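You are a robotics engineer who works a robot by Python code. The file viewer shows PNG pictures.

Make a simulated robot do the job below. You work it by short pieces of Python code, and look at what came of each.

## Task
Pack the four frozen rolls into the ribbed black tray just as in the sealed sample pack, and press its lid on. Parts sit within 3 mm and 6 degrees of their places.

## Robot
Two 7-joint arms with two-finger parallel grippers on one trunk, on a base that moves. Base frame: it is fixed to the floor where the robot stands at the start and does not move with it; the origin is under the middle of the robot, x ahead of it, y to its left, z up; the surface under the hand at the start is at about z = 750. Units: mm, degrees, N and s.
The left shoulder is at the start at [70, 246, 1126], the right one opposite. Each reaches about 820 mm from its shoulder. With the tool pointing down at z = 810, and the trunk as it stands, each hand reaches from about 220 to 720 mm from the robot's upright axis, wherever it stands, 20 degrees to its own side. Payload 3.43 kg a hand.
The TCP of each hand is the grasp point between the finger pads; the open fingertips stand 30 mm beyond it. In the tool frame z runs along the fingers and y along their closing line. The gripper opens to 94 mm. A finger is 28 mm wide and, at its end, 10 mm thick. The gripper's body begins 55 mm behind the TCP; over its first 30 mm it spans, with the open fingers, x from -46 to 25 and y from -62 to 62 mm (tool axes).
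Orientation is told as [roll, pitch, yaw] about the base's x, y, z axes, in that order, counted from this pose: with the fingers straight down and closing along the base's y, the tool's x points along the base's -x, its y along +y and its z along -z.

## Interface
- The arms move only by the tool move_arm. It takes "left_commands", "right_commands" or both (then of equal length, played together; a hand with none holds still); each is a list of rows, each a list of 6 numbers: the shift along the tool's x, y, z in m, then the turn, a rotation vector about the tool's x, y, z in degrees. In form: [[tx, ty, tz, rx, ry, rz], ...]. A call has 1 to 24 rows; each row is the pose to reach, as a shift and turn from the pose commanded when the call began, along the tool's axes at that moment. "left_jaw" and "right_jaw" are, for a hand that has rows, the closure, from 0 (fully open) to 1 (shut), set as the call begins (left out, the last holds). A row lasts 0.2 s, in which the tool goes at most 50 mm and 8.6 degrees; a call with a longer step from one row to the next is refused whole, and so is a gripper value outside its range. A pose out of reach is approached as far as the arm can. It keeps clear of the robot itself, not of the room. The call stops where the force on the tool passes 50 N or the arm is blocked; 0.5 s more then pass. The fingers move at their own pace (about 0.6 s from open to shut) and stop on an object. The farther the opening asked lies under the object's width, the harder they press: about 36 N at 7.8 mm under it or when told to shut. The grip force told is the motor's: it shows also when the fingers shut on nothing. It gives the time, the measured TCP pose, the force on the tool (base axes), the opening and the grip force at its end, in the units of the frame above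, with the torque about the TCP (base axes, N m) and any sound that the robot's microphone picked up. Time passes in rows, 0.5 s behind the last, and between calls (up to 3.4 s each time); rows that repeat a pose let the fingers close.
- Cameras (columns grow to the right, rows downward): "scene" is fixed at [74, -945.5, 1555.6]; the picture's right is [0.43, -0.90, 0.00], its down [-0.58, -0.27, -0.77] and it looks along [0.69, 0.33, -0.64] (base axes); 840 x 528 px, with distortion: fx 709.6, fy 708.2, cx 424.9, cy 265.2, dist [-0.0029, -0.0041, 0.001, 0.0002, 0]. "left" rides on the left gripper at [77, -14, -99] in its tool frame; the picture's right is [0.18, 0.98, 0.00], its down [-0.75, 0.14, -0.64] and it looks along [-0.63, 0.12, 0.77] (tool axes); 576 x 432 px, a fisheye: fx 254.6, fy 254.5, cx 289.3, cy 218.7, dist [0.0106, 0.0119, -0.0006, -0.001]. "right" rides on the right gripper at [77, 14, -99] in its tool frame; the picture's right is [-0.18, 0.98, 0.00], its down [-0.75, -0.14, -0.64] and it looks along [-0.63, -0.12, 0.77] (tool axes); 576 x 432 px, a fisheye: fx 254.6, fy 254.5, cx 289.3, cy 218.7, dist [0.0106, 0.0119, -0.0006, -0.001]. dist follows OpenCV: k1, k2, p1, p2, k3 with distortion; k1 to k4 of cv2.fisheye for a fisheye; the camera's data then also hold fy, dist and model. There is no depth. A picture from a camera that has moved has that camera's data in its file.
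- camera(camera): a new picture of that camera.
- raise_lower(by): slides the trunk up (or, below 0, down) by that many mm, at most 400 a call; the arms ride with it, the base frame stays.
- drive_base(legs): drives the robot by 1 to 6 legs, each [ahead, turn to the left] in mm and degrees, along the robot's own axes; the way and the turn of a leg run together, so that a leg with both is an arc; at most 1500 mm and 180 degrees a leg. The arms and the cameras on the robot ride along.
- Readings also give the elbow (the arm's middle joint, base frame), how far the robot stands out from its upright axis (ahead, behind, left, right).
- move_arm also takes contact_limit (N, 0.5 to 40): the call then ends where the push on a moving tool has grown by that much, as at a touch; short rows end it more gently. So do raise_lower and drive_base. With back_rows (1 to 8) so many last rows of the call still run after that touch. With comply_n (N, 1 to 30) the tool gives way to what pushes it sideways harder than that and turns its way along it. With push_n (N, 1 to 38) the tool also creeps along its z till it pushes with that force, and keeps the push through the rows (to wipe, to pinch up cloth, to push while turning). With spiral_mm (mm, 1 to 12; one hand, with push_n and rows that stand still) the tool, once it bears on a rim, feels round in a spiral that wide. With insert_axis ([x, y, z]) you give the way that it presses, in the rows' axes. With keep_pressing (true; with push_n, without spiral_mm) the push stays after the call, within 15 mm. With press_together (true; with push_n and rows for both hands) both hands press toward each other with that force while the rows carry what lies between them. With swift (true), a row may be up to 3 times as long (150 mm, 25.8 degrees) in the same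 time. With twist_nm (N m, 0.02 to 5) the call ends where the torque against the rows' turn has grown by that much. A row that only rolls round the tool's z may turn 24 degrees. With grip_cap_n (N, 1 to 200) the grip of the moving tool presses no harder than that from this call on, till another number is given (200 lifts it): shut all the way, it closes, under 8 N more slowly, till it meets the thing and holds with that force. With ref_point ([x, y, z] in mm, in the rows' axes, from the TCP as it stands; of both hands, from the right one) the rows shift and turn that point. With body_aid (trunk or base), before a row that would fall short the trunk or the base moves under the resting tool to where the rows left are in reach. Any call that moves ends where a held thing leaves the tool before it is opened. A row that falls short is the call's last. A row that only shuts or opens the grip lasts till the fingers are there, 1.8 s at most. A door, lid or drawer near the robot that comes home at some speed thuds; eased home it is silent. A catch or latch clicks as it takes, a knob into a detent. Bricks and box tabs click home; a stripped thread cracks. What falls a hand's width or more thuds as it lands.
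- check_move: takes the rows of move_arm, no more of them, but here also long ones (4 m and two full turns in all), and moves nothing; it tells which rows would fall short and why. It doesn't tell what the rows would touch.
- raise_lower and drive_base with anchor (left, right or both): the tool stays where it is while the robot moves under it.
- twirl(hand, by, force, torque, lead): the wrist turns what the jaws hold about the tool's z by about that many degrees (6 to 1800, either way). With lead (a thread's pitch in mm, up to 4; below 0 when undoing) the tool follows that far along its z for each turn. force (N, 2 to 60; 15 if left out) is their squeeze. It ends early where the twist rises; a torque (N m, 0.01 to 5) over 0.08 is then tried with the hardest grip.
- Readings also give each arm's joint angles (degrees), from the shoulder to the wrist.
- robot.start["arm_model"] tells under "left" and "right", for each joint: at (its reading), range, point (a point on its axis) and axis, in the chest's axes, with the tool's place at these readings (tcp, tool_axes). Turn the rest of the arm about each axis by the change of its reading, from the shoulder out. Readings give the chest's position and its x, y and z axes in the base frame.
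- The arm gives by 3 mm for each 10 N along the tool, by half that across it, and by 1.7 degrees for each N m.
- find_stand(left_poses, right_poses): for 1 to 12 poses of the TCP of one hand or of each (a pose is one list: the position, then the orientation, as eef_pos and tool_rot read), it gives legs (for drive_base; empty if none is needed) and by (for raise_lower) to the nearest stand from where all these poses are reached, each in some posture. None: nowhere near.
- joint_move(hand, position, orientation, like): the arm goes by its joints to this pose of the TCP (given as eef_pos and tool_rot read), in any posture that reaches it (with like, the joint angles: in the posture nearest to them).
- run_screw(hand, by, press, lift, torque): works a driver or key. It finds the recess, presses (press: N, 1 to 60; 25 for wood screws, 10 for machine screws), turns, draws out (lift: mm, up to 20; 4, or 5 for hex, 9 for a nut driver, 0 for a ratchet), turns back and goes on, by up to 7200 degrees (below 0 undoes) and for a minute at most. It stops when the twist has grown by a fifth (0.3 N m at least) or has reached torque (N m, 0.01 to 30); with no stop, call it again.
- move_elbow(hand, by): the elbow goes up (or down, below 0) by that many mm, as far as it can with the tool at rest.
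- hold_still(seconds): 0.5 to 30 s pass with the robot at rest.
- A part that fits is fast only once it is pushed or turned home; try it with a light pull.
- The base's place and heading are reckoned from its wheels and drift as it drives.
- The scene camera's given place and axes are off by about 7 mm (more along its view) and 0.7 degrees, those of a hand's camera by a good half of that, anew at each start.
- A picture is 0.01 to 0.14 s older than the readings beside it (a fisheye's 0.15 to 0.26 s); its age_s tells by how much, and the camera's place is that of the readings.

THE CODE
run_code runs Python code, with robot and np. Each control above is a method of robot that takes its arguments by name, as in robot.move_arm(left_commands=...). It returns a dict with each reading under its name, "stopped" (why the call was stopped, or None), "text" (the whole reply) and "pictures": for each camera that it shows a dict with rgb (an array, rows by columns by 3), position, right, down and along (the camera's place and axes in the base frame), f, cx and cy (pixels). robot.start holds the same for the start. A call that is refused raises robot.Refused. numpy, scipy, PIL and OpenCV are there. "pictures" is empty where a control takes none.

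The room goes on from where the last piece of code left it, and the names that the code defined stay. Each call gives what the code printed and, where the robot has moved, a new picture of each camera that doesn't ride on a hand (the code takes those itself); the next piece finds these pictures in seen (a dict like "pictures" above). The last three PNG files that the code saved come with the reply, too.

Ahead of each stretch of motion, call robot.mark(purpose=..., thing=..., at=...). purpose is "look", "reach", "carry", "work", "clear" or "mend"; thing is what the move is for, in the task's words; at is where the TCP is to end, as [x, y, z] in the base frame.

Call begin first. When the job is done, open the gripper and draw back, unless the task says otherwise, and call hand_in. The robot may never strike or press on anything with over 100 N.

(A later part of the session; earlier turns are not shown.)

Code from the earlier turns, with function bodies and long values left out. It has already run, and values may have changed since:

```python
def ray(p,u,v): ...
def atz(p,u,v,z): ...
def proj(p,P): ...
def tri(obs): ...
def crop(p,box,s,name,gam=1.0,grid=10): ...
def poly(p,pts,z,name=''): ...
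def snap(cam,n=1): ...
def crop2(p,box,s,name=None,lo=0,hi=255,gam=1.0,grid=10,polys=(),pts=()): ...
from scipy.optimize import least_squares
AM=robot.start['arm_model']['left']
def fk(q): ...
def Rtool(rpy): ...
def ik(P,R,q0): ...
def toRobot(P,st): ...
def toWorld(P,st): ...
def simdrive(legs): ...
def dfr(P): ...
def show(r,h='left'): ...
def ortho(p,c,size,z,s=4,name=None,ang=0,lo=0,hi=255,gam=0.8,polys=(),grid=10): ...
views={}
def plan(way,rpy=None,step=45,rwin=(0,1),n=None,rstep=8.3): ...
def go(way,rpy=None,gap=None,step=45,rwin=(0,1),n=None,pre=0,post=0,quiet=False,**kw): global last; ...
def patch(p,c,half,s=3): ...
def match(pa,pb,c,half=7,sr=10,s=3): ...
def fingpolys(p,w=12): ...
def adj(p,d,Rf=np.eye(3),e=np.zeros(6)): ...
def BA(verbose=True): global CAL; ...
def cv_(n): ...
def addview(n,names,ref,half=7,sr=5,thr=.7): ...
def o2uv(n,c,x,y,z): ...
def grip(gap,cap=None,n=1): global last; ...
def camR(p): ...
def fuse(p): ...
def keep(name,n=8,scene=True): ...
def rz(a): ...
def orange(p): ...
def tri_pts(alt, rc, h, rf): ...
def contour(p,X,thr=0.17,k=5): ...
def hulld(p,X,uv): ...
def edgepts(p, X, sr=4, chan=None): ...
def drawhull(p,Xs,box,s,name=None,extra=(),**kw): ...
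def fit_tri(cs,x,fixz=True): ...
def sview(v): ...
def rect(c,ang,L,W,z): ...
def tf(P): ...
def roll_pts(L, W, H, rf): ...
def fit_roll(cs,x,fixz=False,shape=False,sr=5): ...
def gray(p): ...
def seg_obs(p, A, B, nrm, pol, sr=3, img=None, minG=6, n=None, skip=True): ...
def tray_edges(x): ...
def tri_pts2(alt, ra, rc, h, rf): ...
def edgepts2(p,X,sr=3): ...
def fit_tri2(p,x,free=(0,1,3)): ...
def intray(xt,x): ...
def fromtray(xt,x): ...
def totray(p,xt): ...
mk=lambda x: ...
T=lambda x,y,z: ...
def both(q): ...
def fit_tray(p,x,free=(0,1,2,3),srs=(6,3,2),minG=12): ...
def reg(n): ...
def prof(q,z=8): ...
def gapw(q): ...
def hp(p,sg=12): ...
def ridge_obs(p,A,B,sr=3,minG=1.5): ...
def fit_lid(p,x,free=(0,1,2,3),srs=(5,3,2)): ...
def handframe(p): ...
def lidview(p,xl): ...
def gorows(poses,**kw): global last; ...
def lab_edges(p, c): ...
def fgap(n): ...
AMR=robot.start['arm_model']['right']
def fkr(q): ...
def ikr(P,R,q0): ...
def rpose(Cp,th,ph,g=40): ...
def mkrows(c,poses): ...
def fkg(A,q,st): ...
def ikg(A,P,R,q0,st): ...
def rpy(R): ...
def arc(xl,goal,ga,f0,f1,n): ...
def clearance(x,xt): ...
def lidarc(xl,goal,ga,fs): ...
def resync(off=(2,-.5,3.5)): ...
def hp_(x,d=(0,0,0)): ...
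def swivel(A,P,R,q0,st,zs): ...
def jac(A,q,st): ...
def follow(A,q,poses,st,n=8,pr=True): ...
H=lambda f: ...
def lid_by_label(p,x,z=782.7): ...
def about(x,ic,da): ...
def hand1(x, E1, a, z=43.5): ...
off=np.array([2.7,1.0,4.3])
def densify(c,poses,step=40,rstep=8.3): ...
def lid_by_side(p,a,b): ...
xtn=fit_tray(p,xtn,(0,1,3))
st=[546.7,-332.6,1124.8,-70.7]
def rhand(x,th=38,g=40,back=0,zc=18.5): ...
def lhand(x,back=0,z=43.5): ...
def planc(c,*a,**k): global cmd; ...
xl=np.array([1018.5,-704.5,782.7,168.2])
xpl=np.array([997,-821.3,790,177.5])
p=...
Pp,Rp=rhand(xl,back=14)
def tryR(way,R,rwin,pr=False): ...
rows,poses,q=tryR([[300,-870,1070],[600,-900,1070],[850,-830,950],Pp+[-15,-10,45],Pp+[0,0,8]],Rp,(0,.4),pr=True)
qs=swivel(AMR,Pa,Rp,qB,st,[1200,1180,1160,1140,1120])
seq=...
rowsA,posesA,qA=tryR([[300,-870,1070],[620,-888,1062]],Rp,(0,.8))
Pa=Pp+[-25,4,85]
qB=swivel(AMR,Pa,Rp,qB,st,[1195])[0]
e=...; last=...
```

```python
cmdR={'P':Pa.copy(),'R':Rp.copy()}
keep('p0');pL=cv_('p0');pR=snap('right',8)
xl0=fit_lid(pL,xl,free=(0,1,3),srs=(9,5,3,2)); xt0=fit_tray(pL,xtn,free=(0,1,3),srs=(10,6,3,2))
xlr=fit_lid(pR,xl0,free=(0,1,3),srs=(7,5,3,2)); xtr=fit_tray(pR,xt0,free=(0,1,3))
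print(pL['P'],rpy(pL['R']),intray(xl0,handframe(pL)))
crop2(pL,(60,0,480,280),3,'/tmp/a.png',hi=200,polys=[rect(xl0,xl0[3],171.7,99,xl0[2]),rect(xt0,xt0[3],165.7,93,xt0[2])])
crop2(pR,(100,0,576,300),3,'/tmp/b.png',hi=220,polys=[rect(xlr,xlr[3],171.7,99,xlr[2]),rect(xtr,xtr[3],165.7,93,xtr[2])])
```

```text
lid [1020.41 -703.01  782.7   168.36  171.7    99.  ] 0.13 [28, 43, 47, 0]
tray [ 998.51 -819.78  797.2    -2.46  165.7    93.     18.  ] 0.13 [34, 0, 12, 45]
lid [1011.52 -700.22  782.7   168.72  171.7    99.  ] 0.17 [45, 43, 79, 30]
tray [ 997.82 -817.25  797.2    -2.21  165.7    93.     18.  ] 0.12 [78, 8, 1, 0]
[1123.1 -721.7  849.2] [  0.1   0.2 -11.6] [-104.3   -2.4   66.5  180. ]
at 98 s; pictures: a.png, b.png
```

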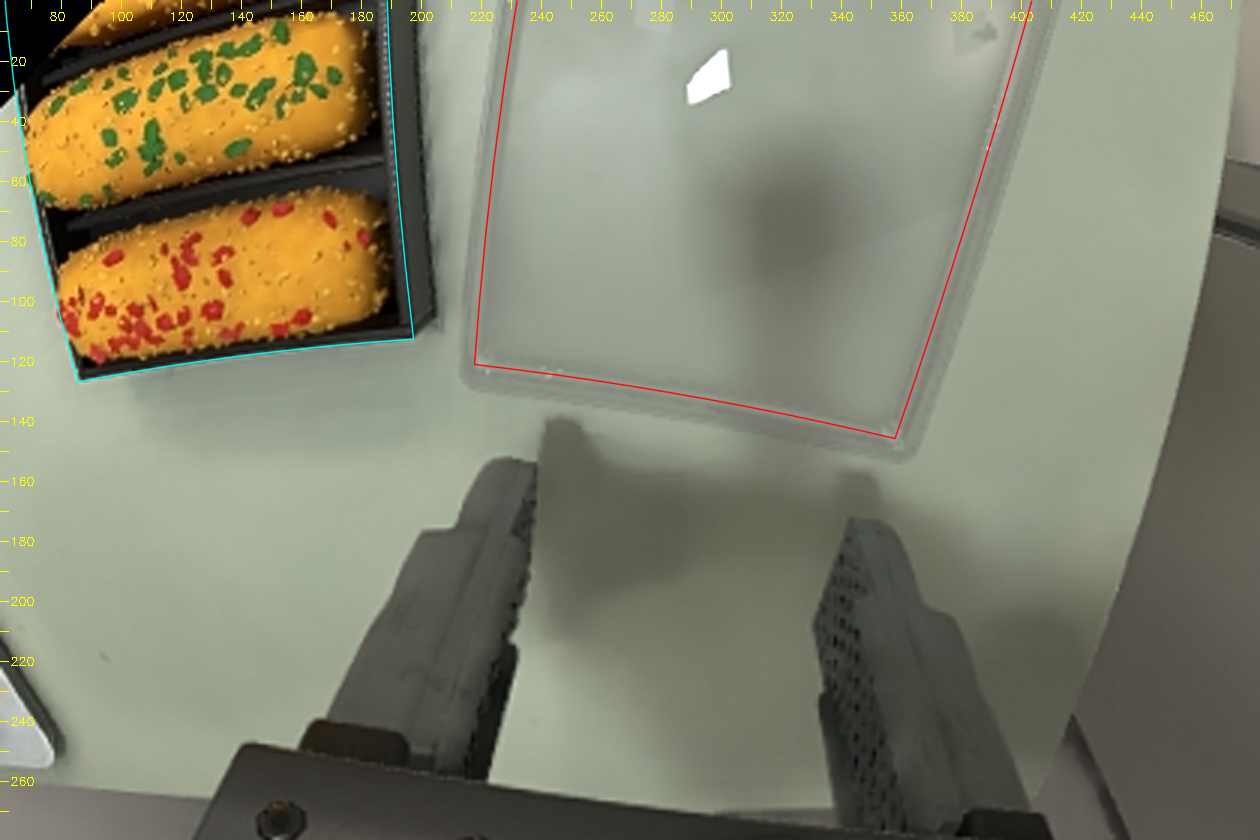

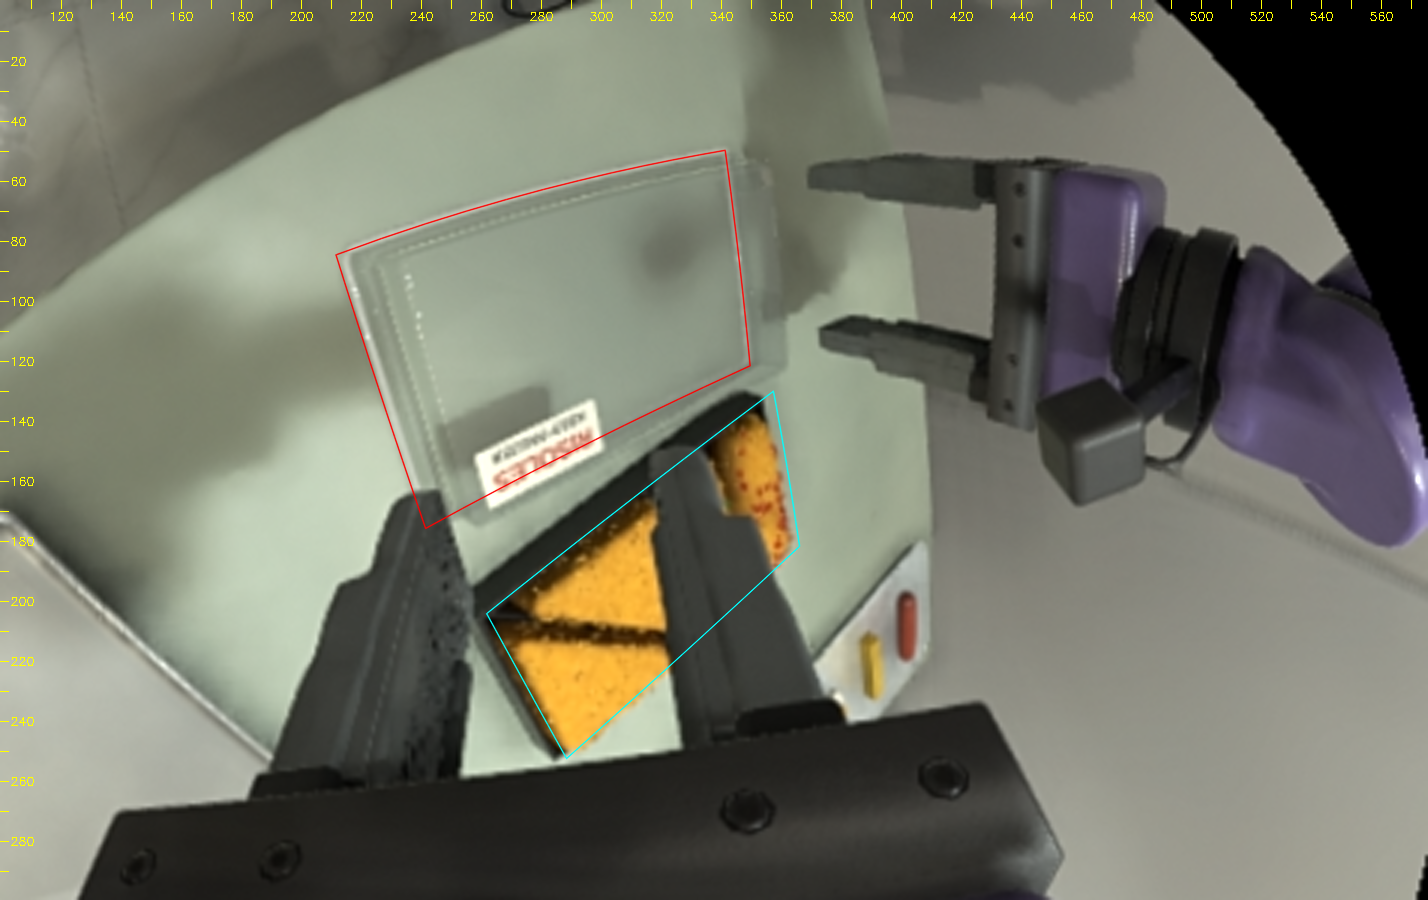

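```python
pR94=p
print([(k,round(v['gap'],1)) for k,v in views.items()], CAL['m'])
crop2(pL,(110,140,470,330),4,'/tmp/a.png',hi=160,gam=.8)
crop2(pR,(110,130,470,320),4,'/tmp/b.png',hi=160,gam=.8)
crop2(pR,(320,30,480,170),8,'/tmp/c.png',hi=200,gam=.8)
```

```text
[('L1', 94.1), ('t2pre', 72.1), ('t2open', 72.1), ('t2open2', 72.1), ('t2shut', 52.3), ('A1', 52.3), ('A2', 52.3), ('A3', 52.3), ('A4', 52.3), ('A5', 57.7), ('t1pre', 57.7), ('t1open', 70.4), ('t1shut', 52.1), ('B1', 52.0), ('B2', 52.0), ('B3', 59.2), ('B4', 56.2), ('gpre', 94.2), ('gopen', 94.2), ('gshut', 82.1), ('G1', 82.0), ('G2', 82.0), ('G3', 82.0), ('G4', 89.9), ('rpre', 94.2), ('ropen', 94.2), ('rshut', 81.6), ('R1', 81.6), ('R2', 81.6), ('R3', 81.6), ('R4', 87.9), ('N1', 93.9), ('N2', 93.9), ('N3', 93.9), ('lpre', 93.9), ('l2', 93.9), ('l3', 93.8), ('l3b', 93.9), ('l5', 93.9), ('d0', 73.5), ('d1', 73.5), ('d2', 73.4), ('e0', 93.7), ('e1', 93.7), ('e2', 93.7), ('e3', 93.7), ('e4', 93.7), ('f0', 59.7), ('p0', 59.7)] [ 1.5  0.2  0.5  0.1 -0.  -0.2]
at 98 s; pictures: a.png, b.png, c.png
```

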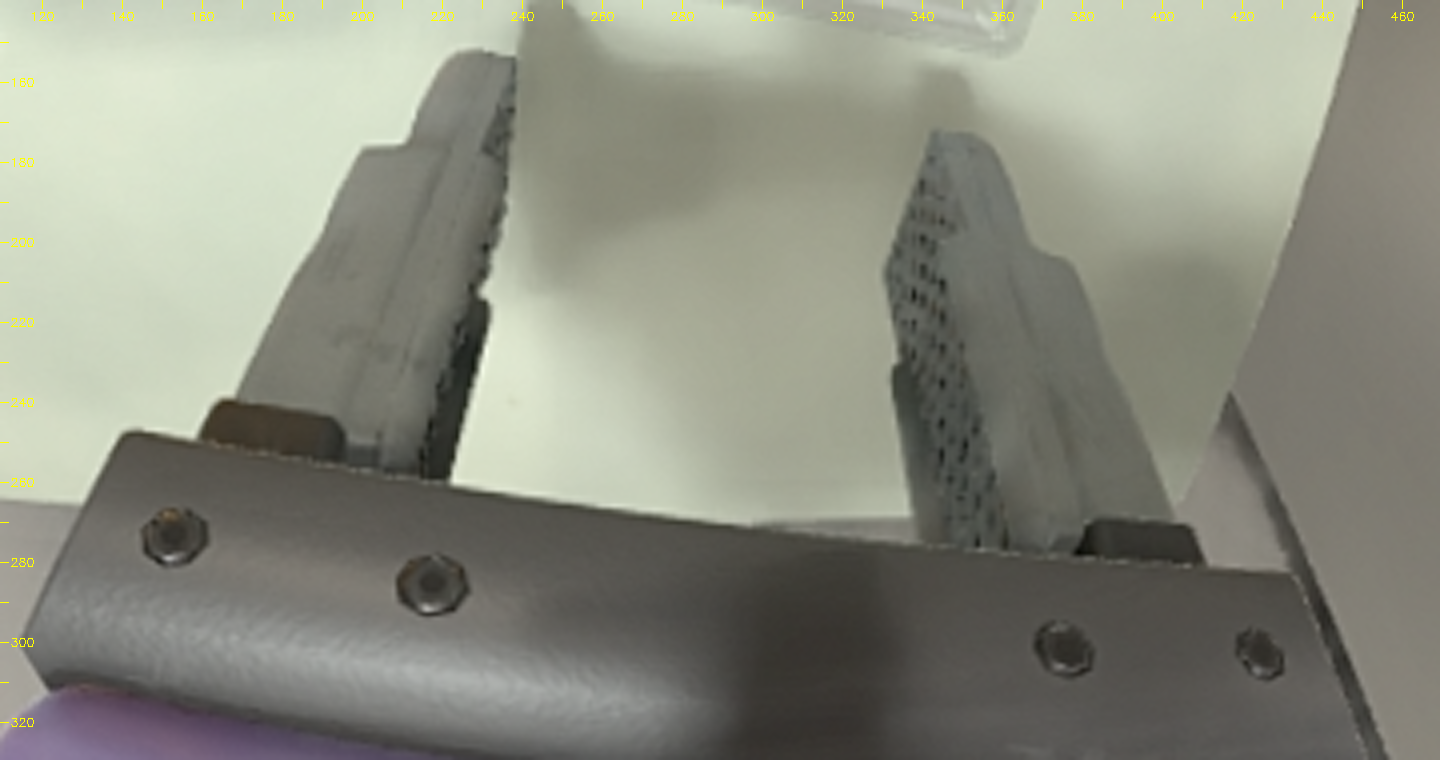

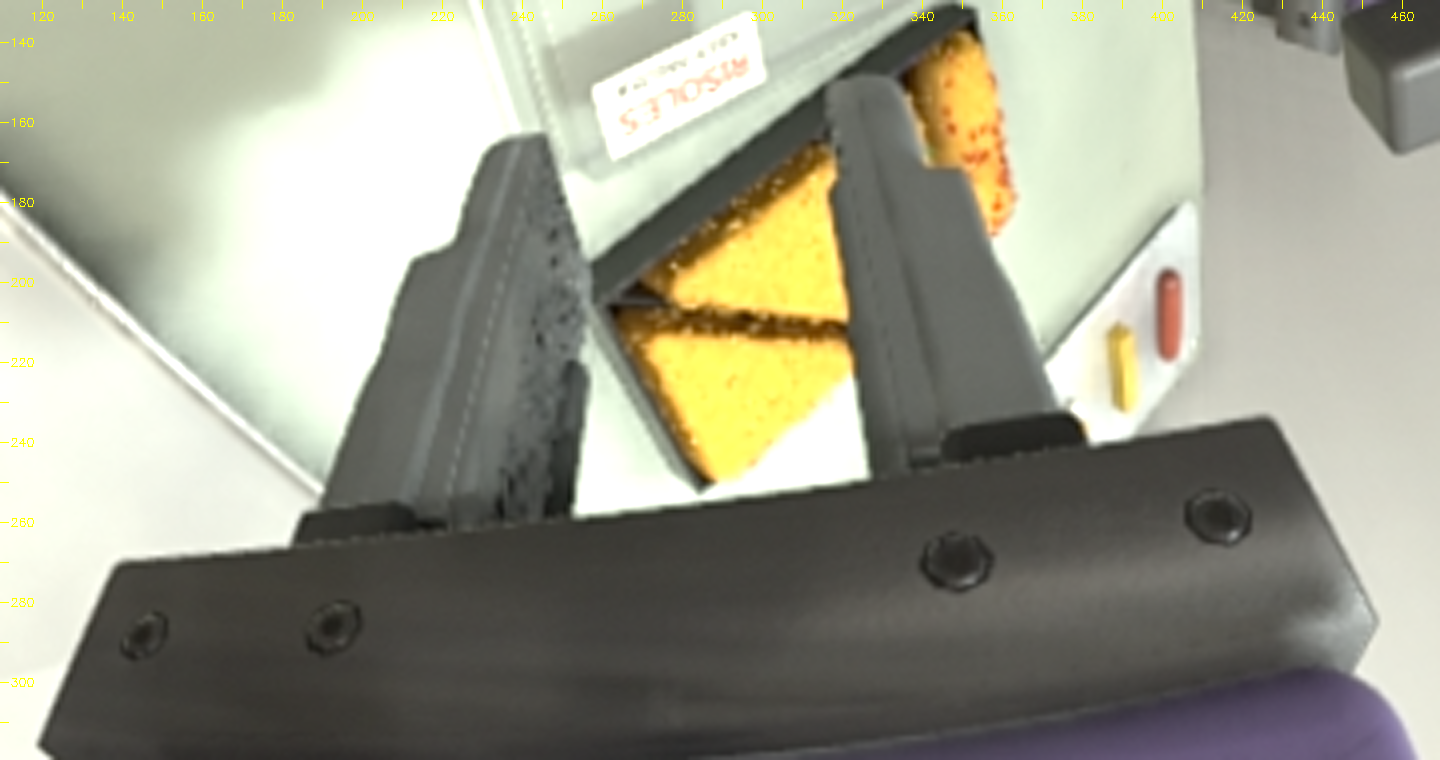

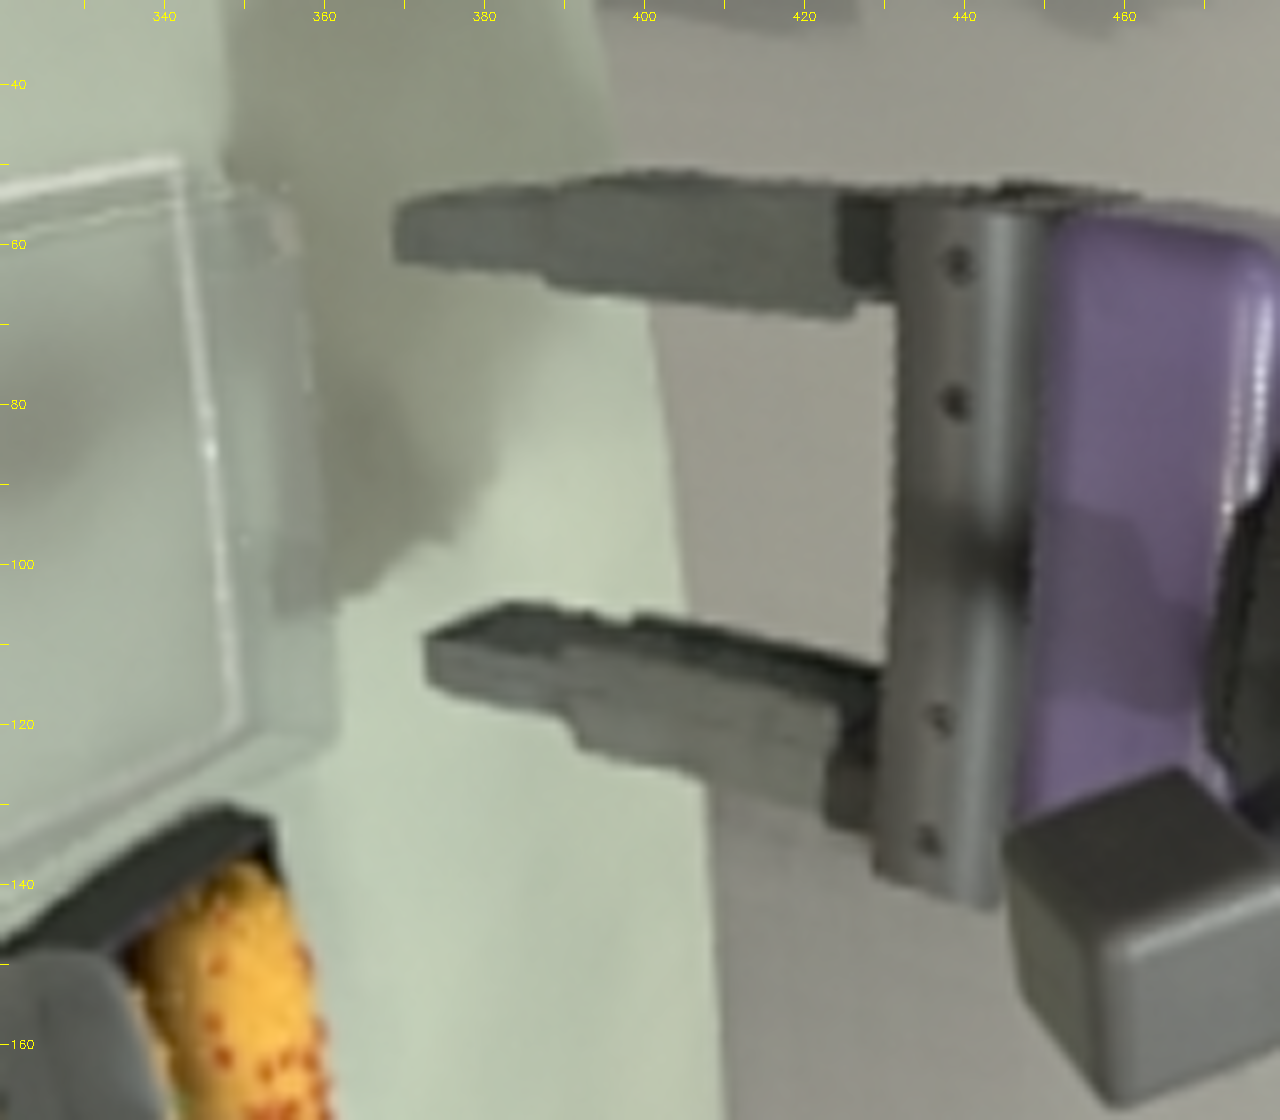

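```python
FL=np.array([[153,273.75],[424.5,303],[217.5,285.75],[375.5,301.75],[140.25,247.25],[432.5,283.25],[238.5,153.75],[343,172.25],[199.75,176.5],[377,204.5]])
FR=np.array([[145.25,288.5],[414,258.75],[192.75,286.25],[348.5,269.75],[138.75,270.5],[427.5,233.5],[245.5,162.75],[316.75,150],[212.5,194.75],[351.5,171.75]])
pR['P']=np.array(last['right_eef_pos'],float);pR['R']=Rtool(last['right_tool_rot'])
def feats(y,g):
    y=y.reshape(5,3).copy();y[3:,1]+=g/2
    return np.array([[a[0],s*a[1],a[2]] for a in y for s in(-1,1)])
y0=np.array([25,50,-65, 25,25,-65, 25,60,-55, 10,0,30, 14,17,0.])
w=np.array([2,2,2,2,1,1,1,1,.7,.7])[:,None]
def res(x):
    q=adj(pR,x[:6],pR['R'])
    return np.r_[(w*(proj(pL,feats(x[6:],59.7)@pL['R'].T+pL['P'])-FL)).ravel(),(w*(proj(q,feats(x[6:],40)@pR['R'].T+pR['P'])-FR)).ravel(),x[:3]/5,x[3:6]/.5,(x[6:]-y0)/30]
s=least_squares(res,np.r_[np.zeros(6),y0]);mR=s.x[:6];FE=s.x[6:]
with np.printoptions(precision=2):print(mR,FE.reshape(5,3),s.fun[:40],sep='\n')
qRv=adj(pR,mR,pR['R'])
xlr=fit_lid(qRv,xlr+[3,0,0,0,0,0],free=(0,1,3),srs=(7,5,3,2));xlr=fit_lid(qRv,xlr,srs=(3,2))
# left gripper as the right camera sees it
print(proj(qRv,feats(FE,59.7)@pL['R'].T+pL['P']))
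print(np.array([[930,842],[958,265],[937,718],[955,403],[873,868],[893,205],[425,640],[395,262]])/8+[319.5,29.5])
```

```text
[-0.21  2.48 -3.89 -0.3   0.11  0.08]
[[ 22.58  39.84 -62.09]
 [ 22.26  21.98 -61.83]
 [ 21.73  47.7  -53.28]
 [ 12.95   0.92  30.98]
 [ 12.08  15.21   3.35]]
[-0.16  0.91  0.14 -0.91 -0.06  0.3  -0.05 -0.65 -0.05  0.35 -0.05 -0.38
 -0.39  0.23  0.1  -0.34 -0.15  0.13 -0.04  0.4   0.16 -0.09  0.03 -0.09
 -0.12  0.04 -0.01  0.24 -0.06 -0.15  0.05  0.08  0.16 -0.1  -0.19  0.15
  0.13 -0.26 -0.05 -0.29]
lid [1016.06 -701.54  782.7   168.53  171.7    99.  ] 0.13 [52, 43, 79, 42]
lid [1015.22 -700.9   785.3   168.63  171.7    99.  ] 0.12 [50, 43, 79, 42]
[[434.8 134.1]
 [438.1  61.3]
 [435.9 118.8]
 [437.8  78.5]
 [427.6 138.3]
 [430.2  52.7]
 [372.1 108.7]
 [368.8  62.3]
 [390.6 122.8]
 [387.6  51.4]]
[[435.8 134.8]
 [439.2  62.6]
 [436.6 119.2]
 [438.9  79.9]
 [428.6 138. ]
 [431.1  55.1]
 [372.6 109.5]
 [368.9  62.2]]
at 98 s; pictures: none, as the robot has not moved
```

```python
xlr=fit_lid(qRv,np.r_[xlr[:2],782.7,xlr[3]],free=(0,1,3),srs=(3,2))
pol=[rect(xl0,xl0[3],171.7,99,782.7),rect(xlr,xlr[3],171.7,99,782.7),rect(xt0,xt0[3],165.7,93,779.2)]
crop2(qRv,(195,35,385,265),5,'/tmp/a.png',hi=220,polys=pol)
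crop2(hp(pL),(190,60,400,170),7,'/tmp/b.png',polys=pol[1:2])
sv=sview(views['p0']['scene']);xls=fit_lid(sv,xl,free=(0,1,3),srs=(3,2));xts=fit_tray(sv,xtn,free=(0,1,3),srs=(3,2))
crop2(sv,(460,190,650,335),7,'/tmp/c.png',hi=200,polys=pol)
```

```text
lid [1016.08 -701.54  782.7   168.53  171.7    99.  ] 0.13 [52, 43, 79, 42]
lid [1017.59 -707.64  782.7   168.59  171.7    99.  ] 0.14 [79, 43, 55, 21]
tray [ 994.65 -822.2   797.2    -2.    165.7    93.     18.  ] 0.19 [16, 46, 30, 2]
at 98 s; pictures: a.png, b.png, c.png
```

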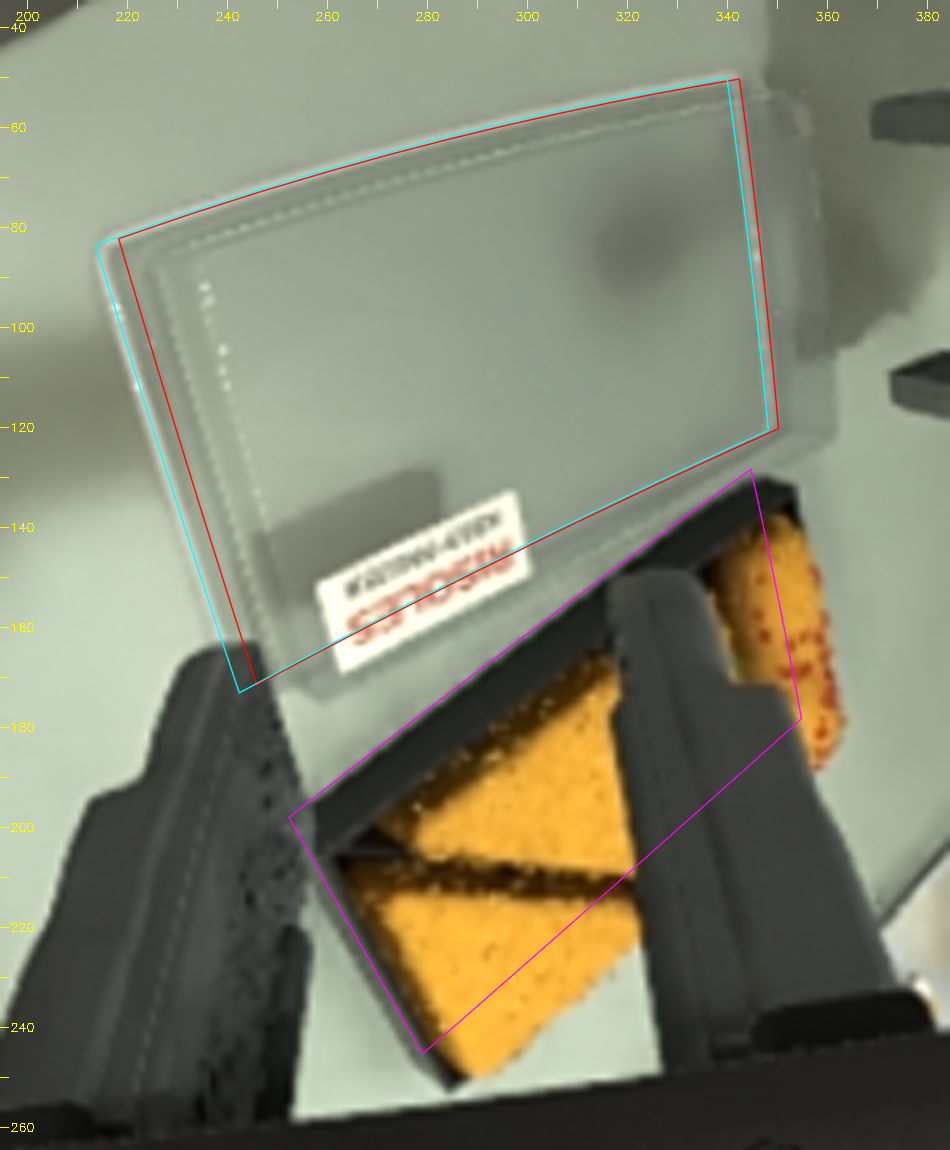

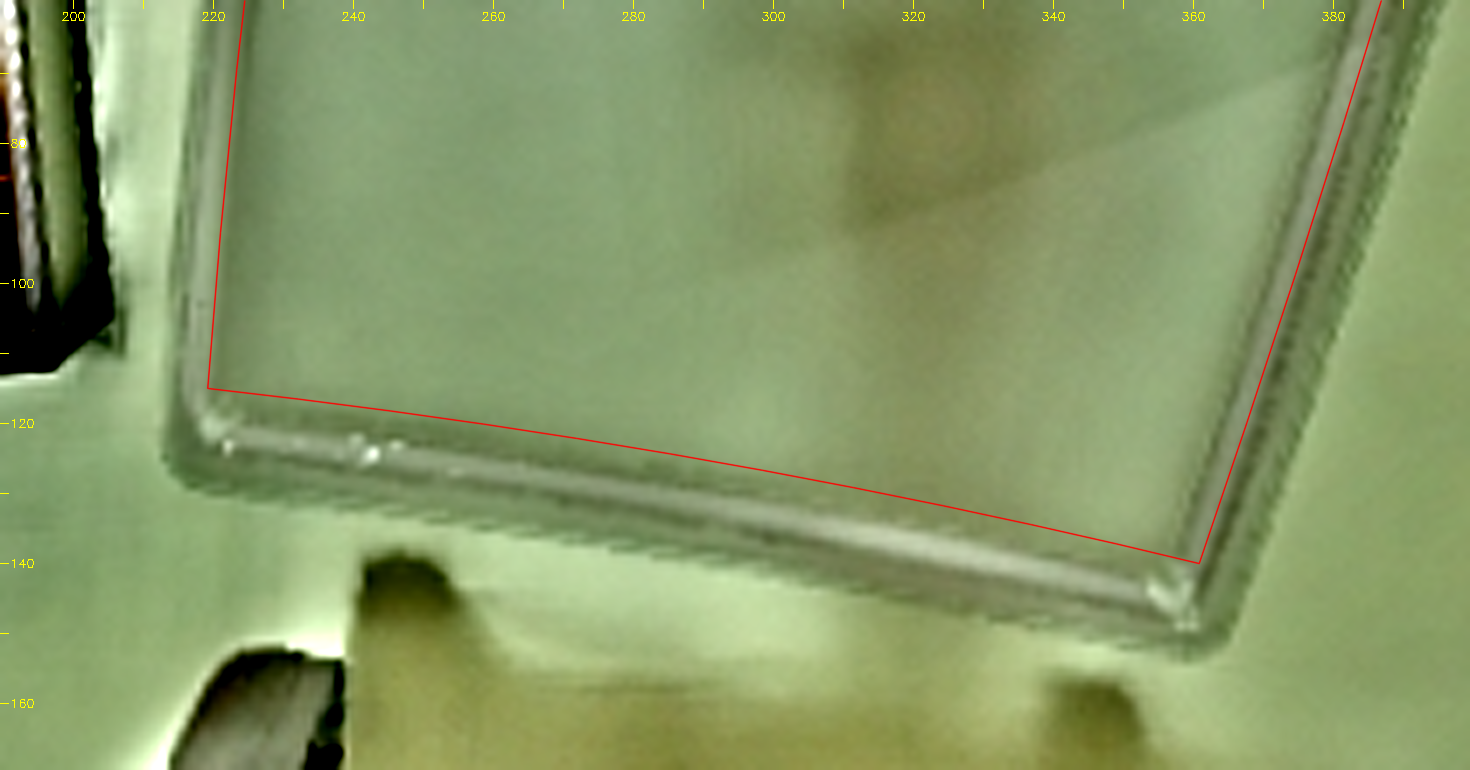

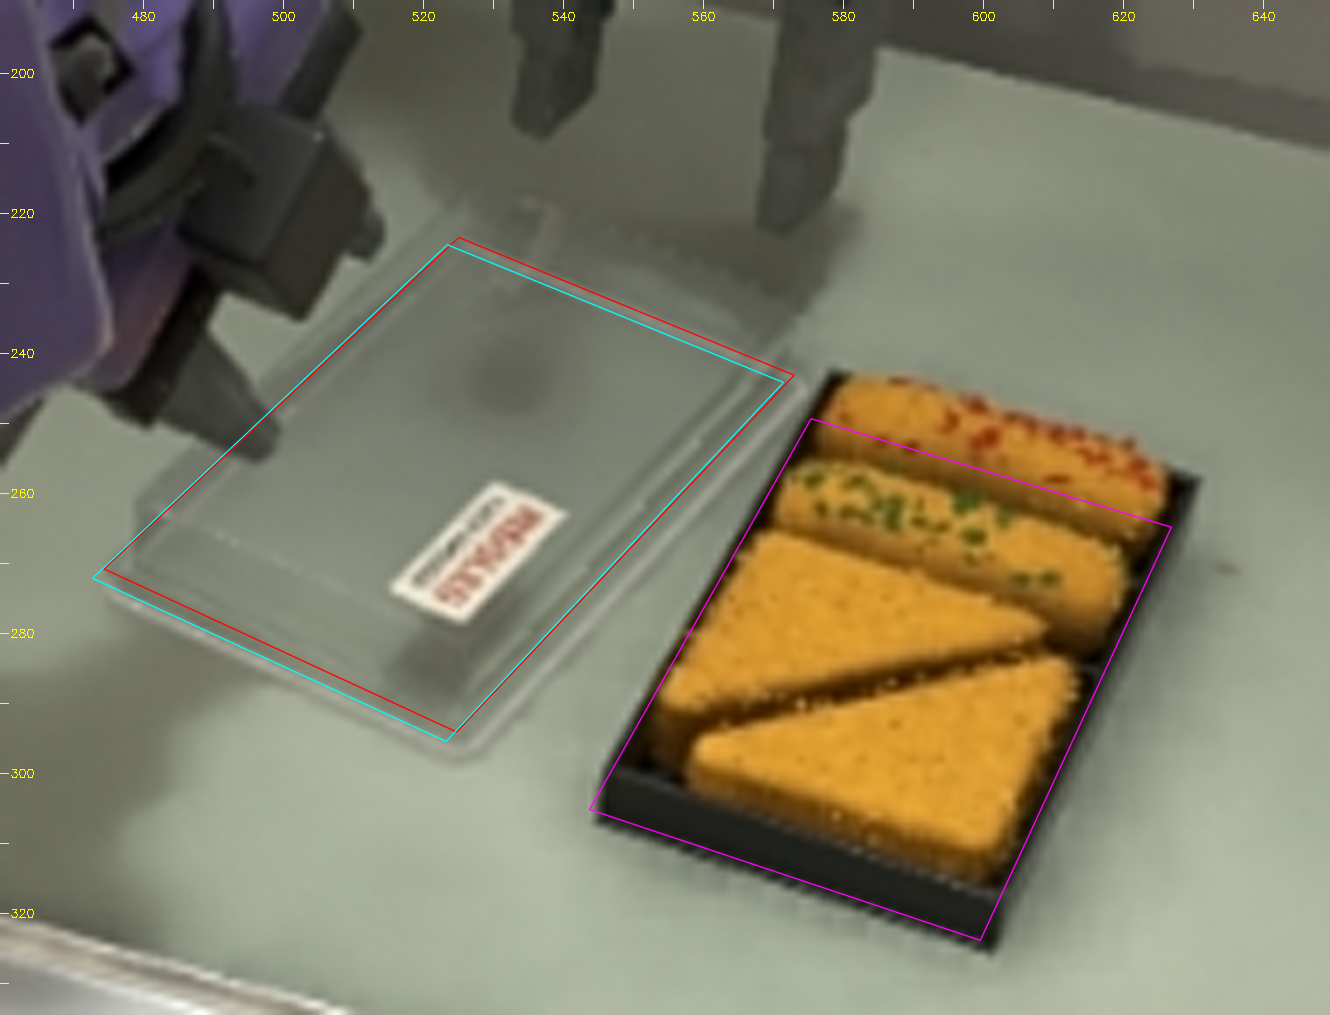

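```python
cmd={'P':np.array(last['left_eef_pos'])-off,'R':Rtool([0,0,-11.6])}
def go2(pl,pr,**kw):
    global last
    last=robot.move_arm(left_commands=mkrows(cmd,pl),right_commands=mkrows(cmdR,pr),**kw)
    if last['stopped'] is None:
        cmd['P'],cmd['R']=np.array(pl[-1][0],float),pl[-1][1];cmdR['P'],cmdR['R']=np.array(pr[-1][0],float),pr[-1][1]
    show2()
def show2():
    r=last;print('t',r['t'],'stopped',r['stopped'])
    for h in('left','right'): print(' ',h,*[r[h+k] for k in ('_eef_pos','_tool_rot','_wrist_force','_wrist_torque','_finger_gap','_joint angles','_elbow')])
    for l in r['text'].split('\n'):
        if not l.startswith(('left_','right_','t:','chest axes','trunk travel','stands out','robot x')) or 'mean' in l: print(' ',l)
def keepR(name,n=8):
    p=snap('right',n);p['P']=np.array(last['right_eef_pos'],float);p['R']=Rtool(last['right_tool_rot']);q=adj(p,mR,p['R']);viewsR[name]=q;return q
viewsR={'p0':qRv}
PL,RL=lhand(xl0,back=3.5);PL=PL-off
PR,RR=rhand(xlr,back=8,zc=20.5);PR=PR-5*RR[:,0]
rr,pr_=planc(cmdR,[PR+[-6,1,25],PR],RR,n=7);rl,pl_=planc(cmd,[PL],RL,n=len(rr))
print(PL,PR,robot.check_move(left_commands=rl,right_commands=rr)['text'])
robot.mark(purpose='reach',thing='lid',at=list(map(float,PR)))
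go2(pl_,pr_)
keep('p1');pL=cv_('p1');qRv=keepR('p1')
xl1=fit_lid(pL,xl0,free=(0,1,3));xlr1=fit_lid(qRv,xlr,free=(0,1,3));xlr1z=fit_lid(qRv,xlr1)
print(intray(xl1,handframe(pL)))
tipR=lambda q,x=9:q['P']+q['R']@np.array([x,-20,30])
print(RR,tipR(qRv),intray(xlr1,np.r_[tipR(qRv),0]),intray(xlr1z,np.r_[tipR(qRv),0]))
crop2(pL,(60,0,480,280),3,'/tmp/a.png',hi=200,polys=[rect(xl1,xl1[3],171.7,99,xl1[2])])
crop2(qRv,(150,0,576,300),3,'/tmp/b.png',hi=220,polys=[rect(xlr1z,xlr1z[3],171.7,99,xlr1z[2])],pts=[tipR(qRv,13)])
```

```text
[1116.9 -724.4  821.9] [ 922.3 -687.6  839.2] every row is in reach
t 99.6 stopped None
  left [1118.7, -722.6, 826.5] [0.1, 0.2, -11.6] [0.6, 0.0, 0.2] [0.01, -0.01, -0.02] 59.7 [119.7, 37.8, 15.5, 76.9, 121.0, 58.3, -131.2] [1032.1, -467.7, 1215.0]
  right [922.5, -686.9, 840.2] [37.9, 0.0, -101.4] [0.0, -0.2, 0.6] [-0.01, 0.0, 0.06] 40.0 [95.0, -12.4, 62.0, 77.3, 62.0, 36.9, -51.5] [507.2, -709.0, 1136.0]
  left joints allow a turn about the tool's z of: [40.0, -320.0]
  right joints allow a turn about the tool's z of: [270.0, -100.0]
  chest position: [546.6, -332.6, 1125.0]
lid [1019.23 -703.91  782.7   168.44  171.7    99.  ] 0.24 [35, 43, 48, 0]
lid [1018.11 -702.39  782.7   168.59  171.7    99.  ] 0.24 [48, 43, 79, 27]
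lid [1017.29 -701.93  784.59  168.61  171.7    99.  ] 0.12 [59, 43, 79, 27]
[-101.1   -0.9   43.5  180. ]
[[ 0.2  0.8  0.6]
 [ 1.  -0.2 -0.1]
 [ 0.   0.6 -0.8]] [ 926.9 -678.6  804.2] [  94.1   -5.3   21.5 -168.6] [  93.2   -5.    19.7 -168.6]
at 100 s; pictures: scene, a.png, b.png
```

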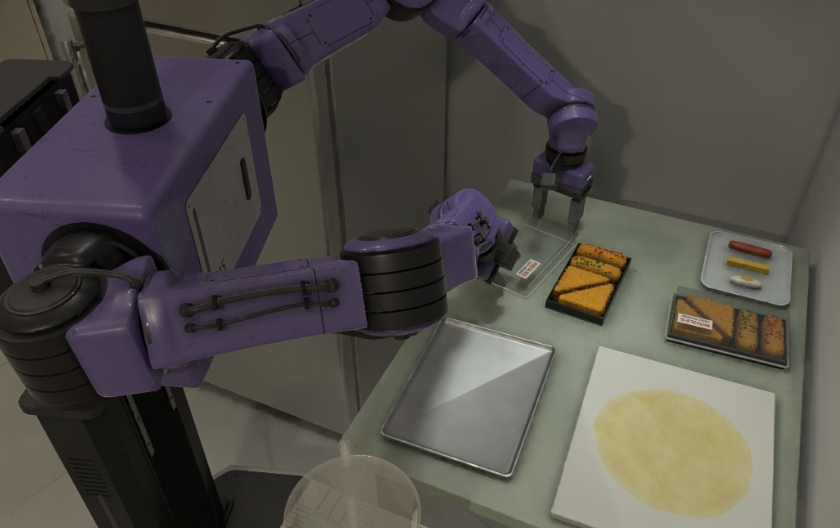

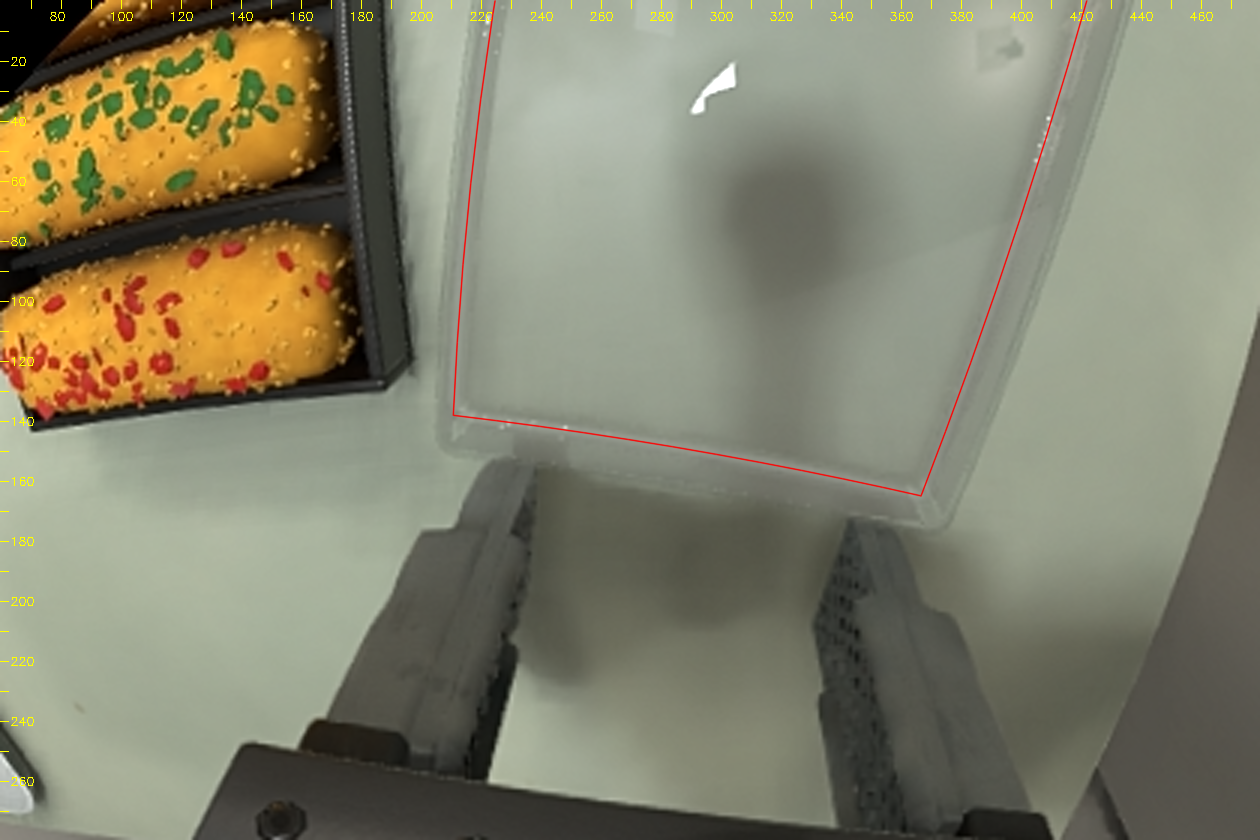

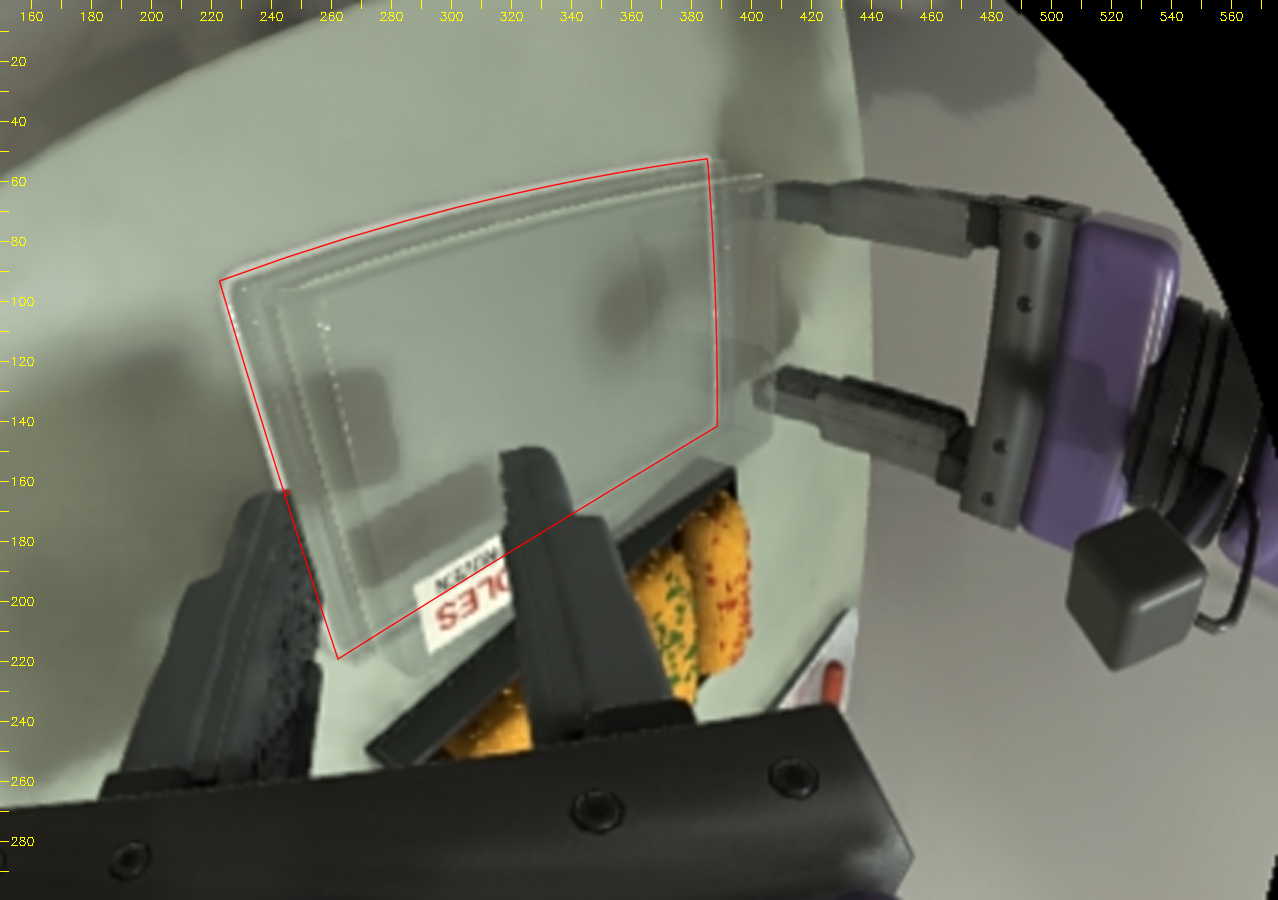

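```python
ax=rz(xl1[3])@np.array([1.,0,0]);ay=rz(xl1[3])@np.array([0,1.,0])   # ax points to the label end
PL=cmd['P']+3*ax+0.7*ay;PR=cmdR['P']-9.5*ax+2*ay+[0,0,-2.5]
robot.mark(purpose='reach',thing='lid',at=list(map(float,PR)))
fr=[.35,.7,.9,1]
go2([(cmd['P']+(PL-cmd['P'])*f,cmd['R']) for f in fr],[(cmdR['P']+(PR-cmdR['P'])*f,cmdR['R']) for f in fr],contact_limit=8)
pre=last
last=robot.move_arm(left_commands=[[0.]*6]*4,right_commands=[[0.]*6]*4,push_n=8,press_together=True);show2()
def look(n,xa,xb,tray=None,free=(0,1,3)):
    global pL,qRv
    keep(n);pL=cv_(n);qRv=keepR(n)
    a=fit_lid(pL,xa,free=free);b=fit_lid(qRv,xb)
    print('left in lid',intray(a,handframe(pL)),'right tip in lid',intray(b,np.r_[tipR(qRv),0]))
    crop2(pL,(140,0,500,240),3.5,'/tmp/a.png',hi=200,polys=[rect(a,a[3],171.7,99,a[2])])
    crop2(qRv,(150,0,576,300),3,'/tmp/b.png',hi=220,polys=[rect(b,b[3],171.7,99,b[2])])
    return a,b
xl2,xlr2=look('p2',xl1,xlr1z)
```

```text
t 100.7 stopped None
  left [1116.4, -724.1, 827.0] [0.1, 0.2, -11.6] [-0.2, 0.0, 1.4] [-0.01, -0.03, -0.03] 59.7 [119.9, 37.7, 15.5, 77.3, 120.9, 58.1, -130.8] [1032.1, -467.7, 1215.0]
  right [932.5, -691.5, 837.3] [37.9, 0.0, -101.4] [0.5, -0.4, -0.2] [-0.02, -0.01, -0.01] 40.0 [93.8, -14.1, 62.1, 73.8, 64.4, 36.6, -54.6] [513.0, -708.7, 1130.9]
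  left joints allow a turn about the tool's z of: [40.0, -320.0]
  right joints allow a turn about the tool's z of: [270.0, -120.0]
  chest position: [546.7, -332.5, 1125.0]
t 101.7 stopped None
  left [1115.0, -723.8, 826.9] [0.0, -0.4, -11.6] [8.4, -2.3, 0.8] [-0.01, -0.2, 0.0] 59.7 [120.3, 37.6, 15.3, 78.0, 120.5, 57.4, -129.7] [1033.0, -464.8, 1217.4]
  right [933.1, -691.0, 837.4] [37.5, 0.0, -101.4] [-6.8, 1.0, 1.5] [0.05, 0.23, 0.0] 40.5 [93.7, -14.4, 62.2, 73.0, 65.6, 37.1, -55.9] [517.4, -706.4, 1131.0]
  left_mean force: [5.21, -0.89, 0.25]
  right_mean force: [-4.76, 0.59, 0.94]
  left joints allow a turn about the tool's z of: [40.0, -320.0]
  right joints allow a turn about the tool's z of: [270.0, -120.0]
  chest position: [546.6, -332.4, 1125.0]
lid [1019.97 -704.22  782.7   168.42  171.7    99.  ] 0.13 [37, 43, 50, 0]
lid [1017.15 -701.34  784.96  168.45  171.7    99.  ] 0.11 [51, 43, 79, 28]
left in lid [-97.3   0.2  44.5 180. ] right tip in lid [  82.    -2.3   16.5 -168.4]
at 102 s; pictures: scene, a.png, b.png
```

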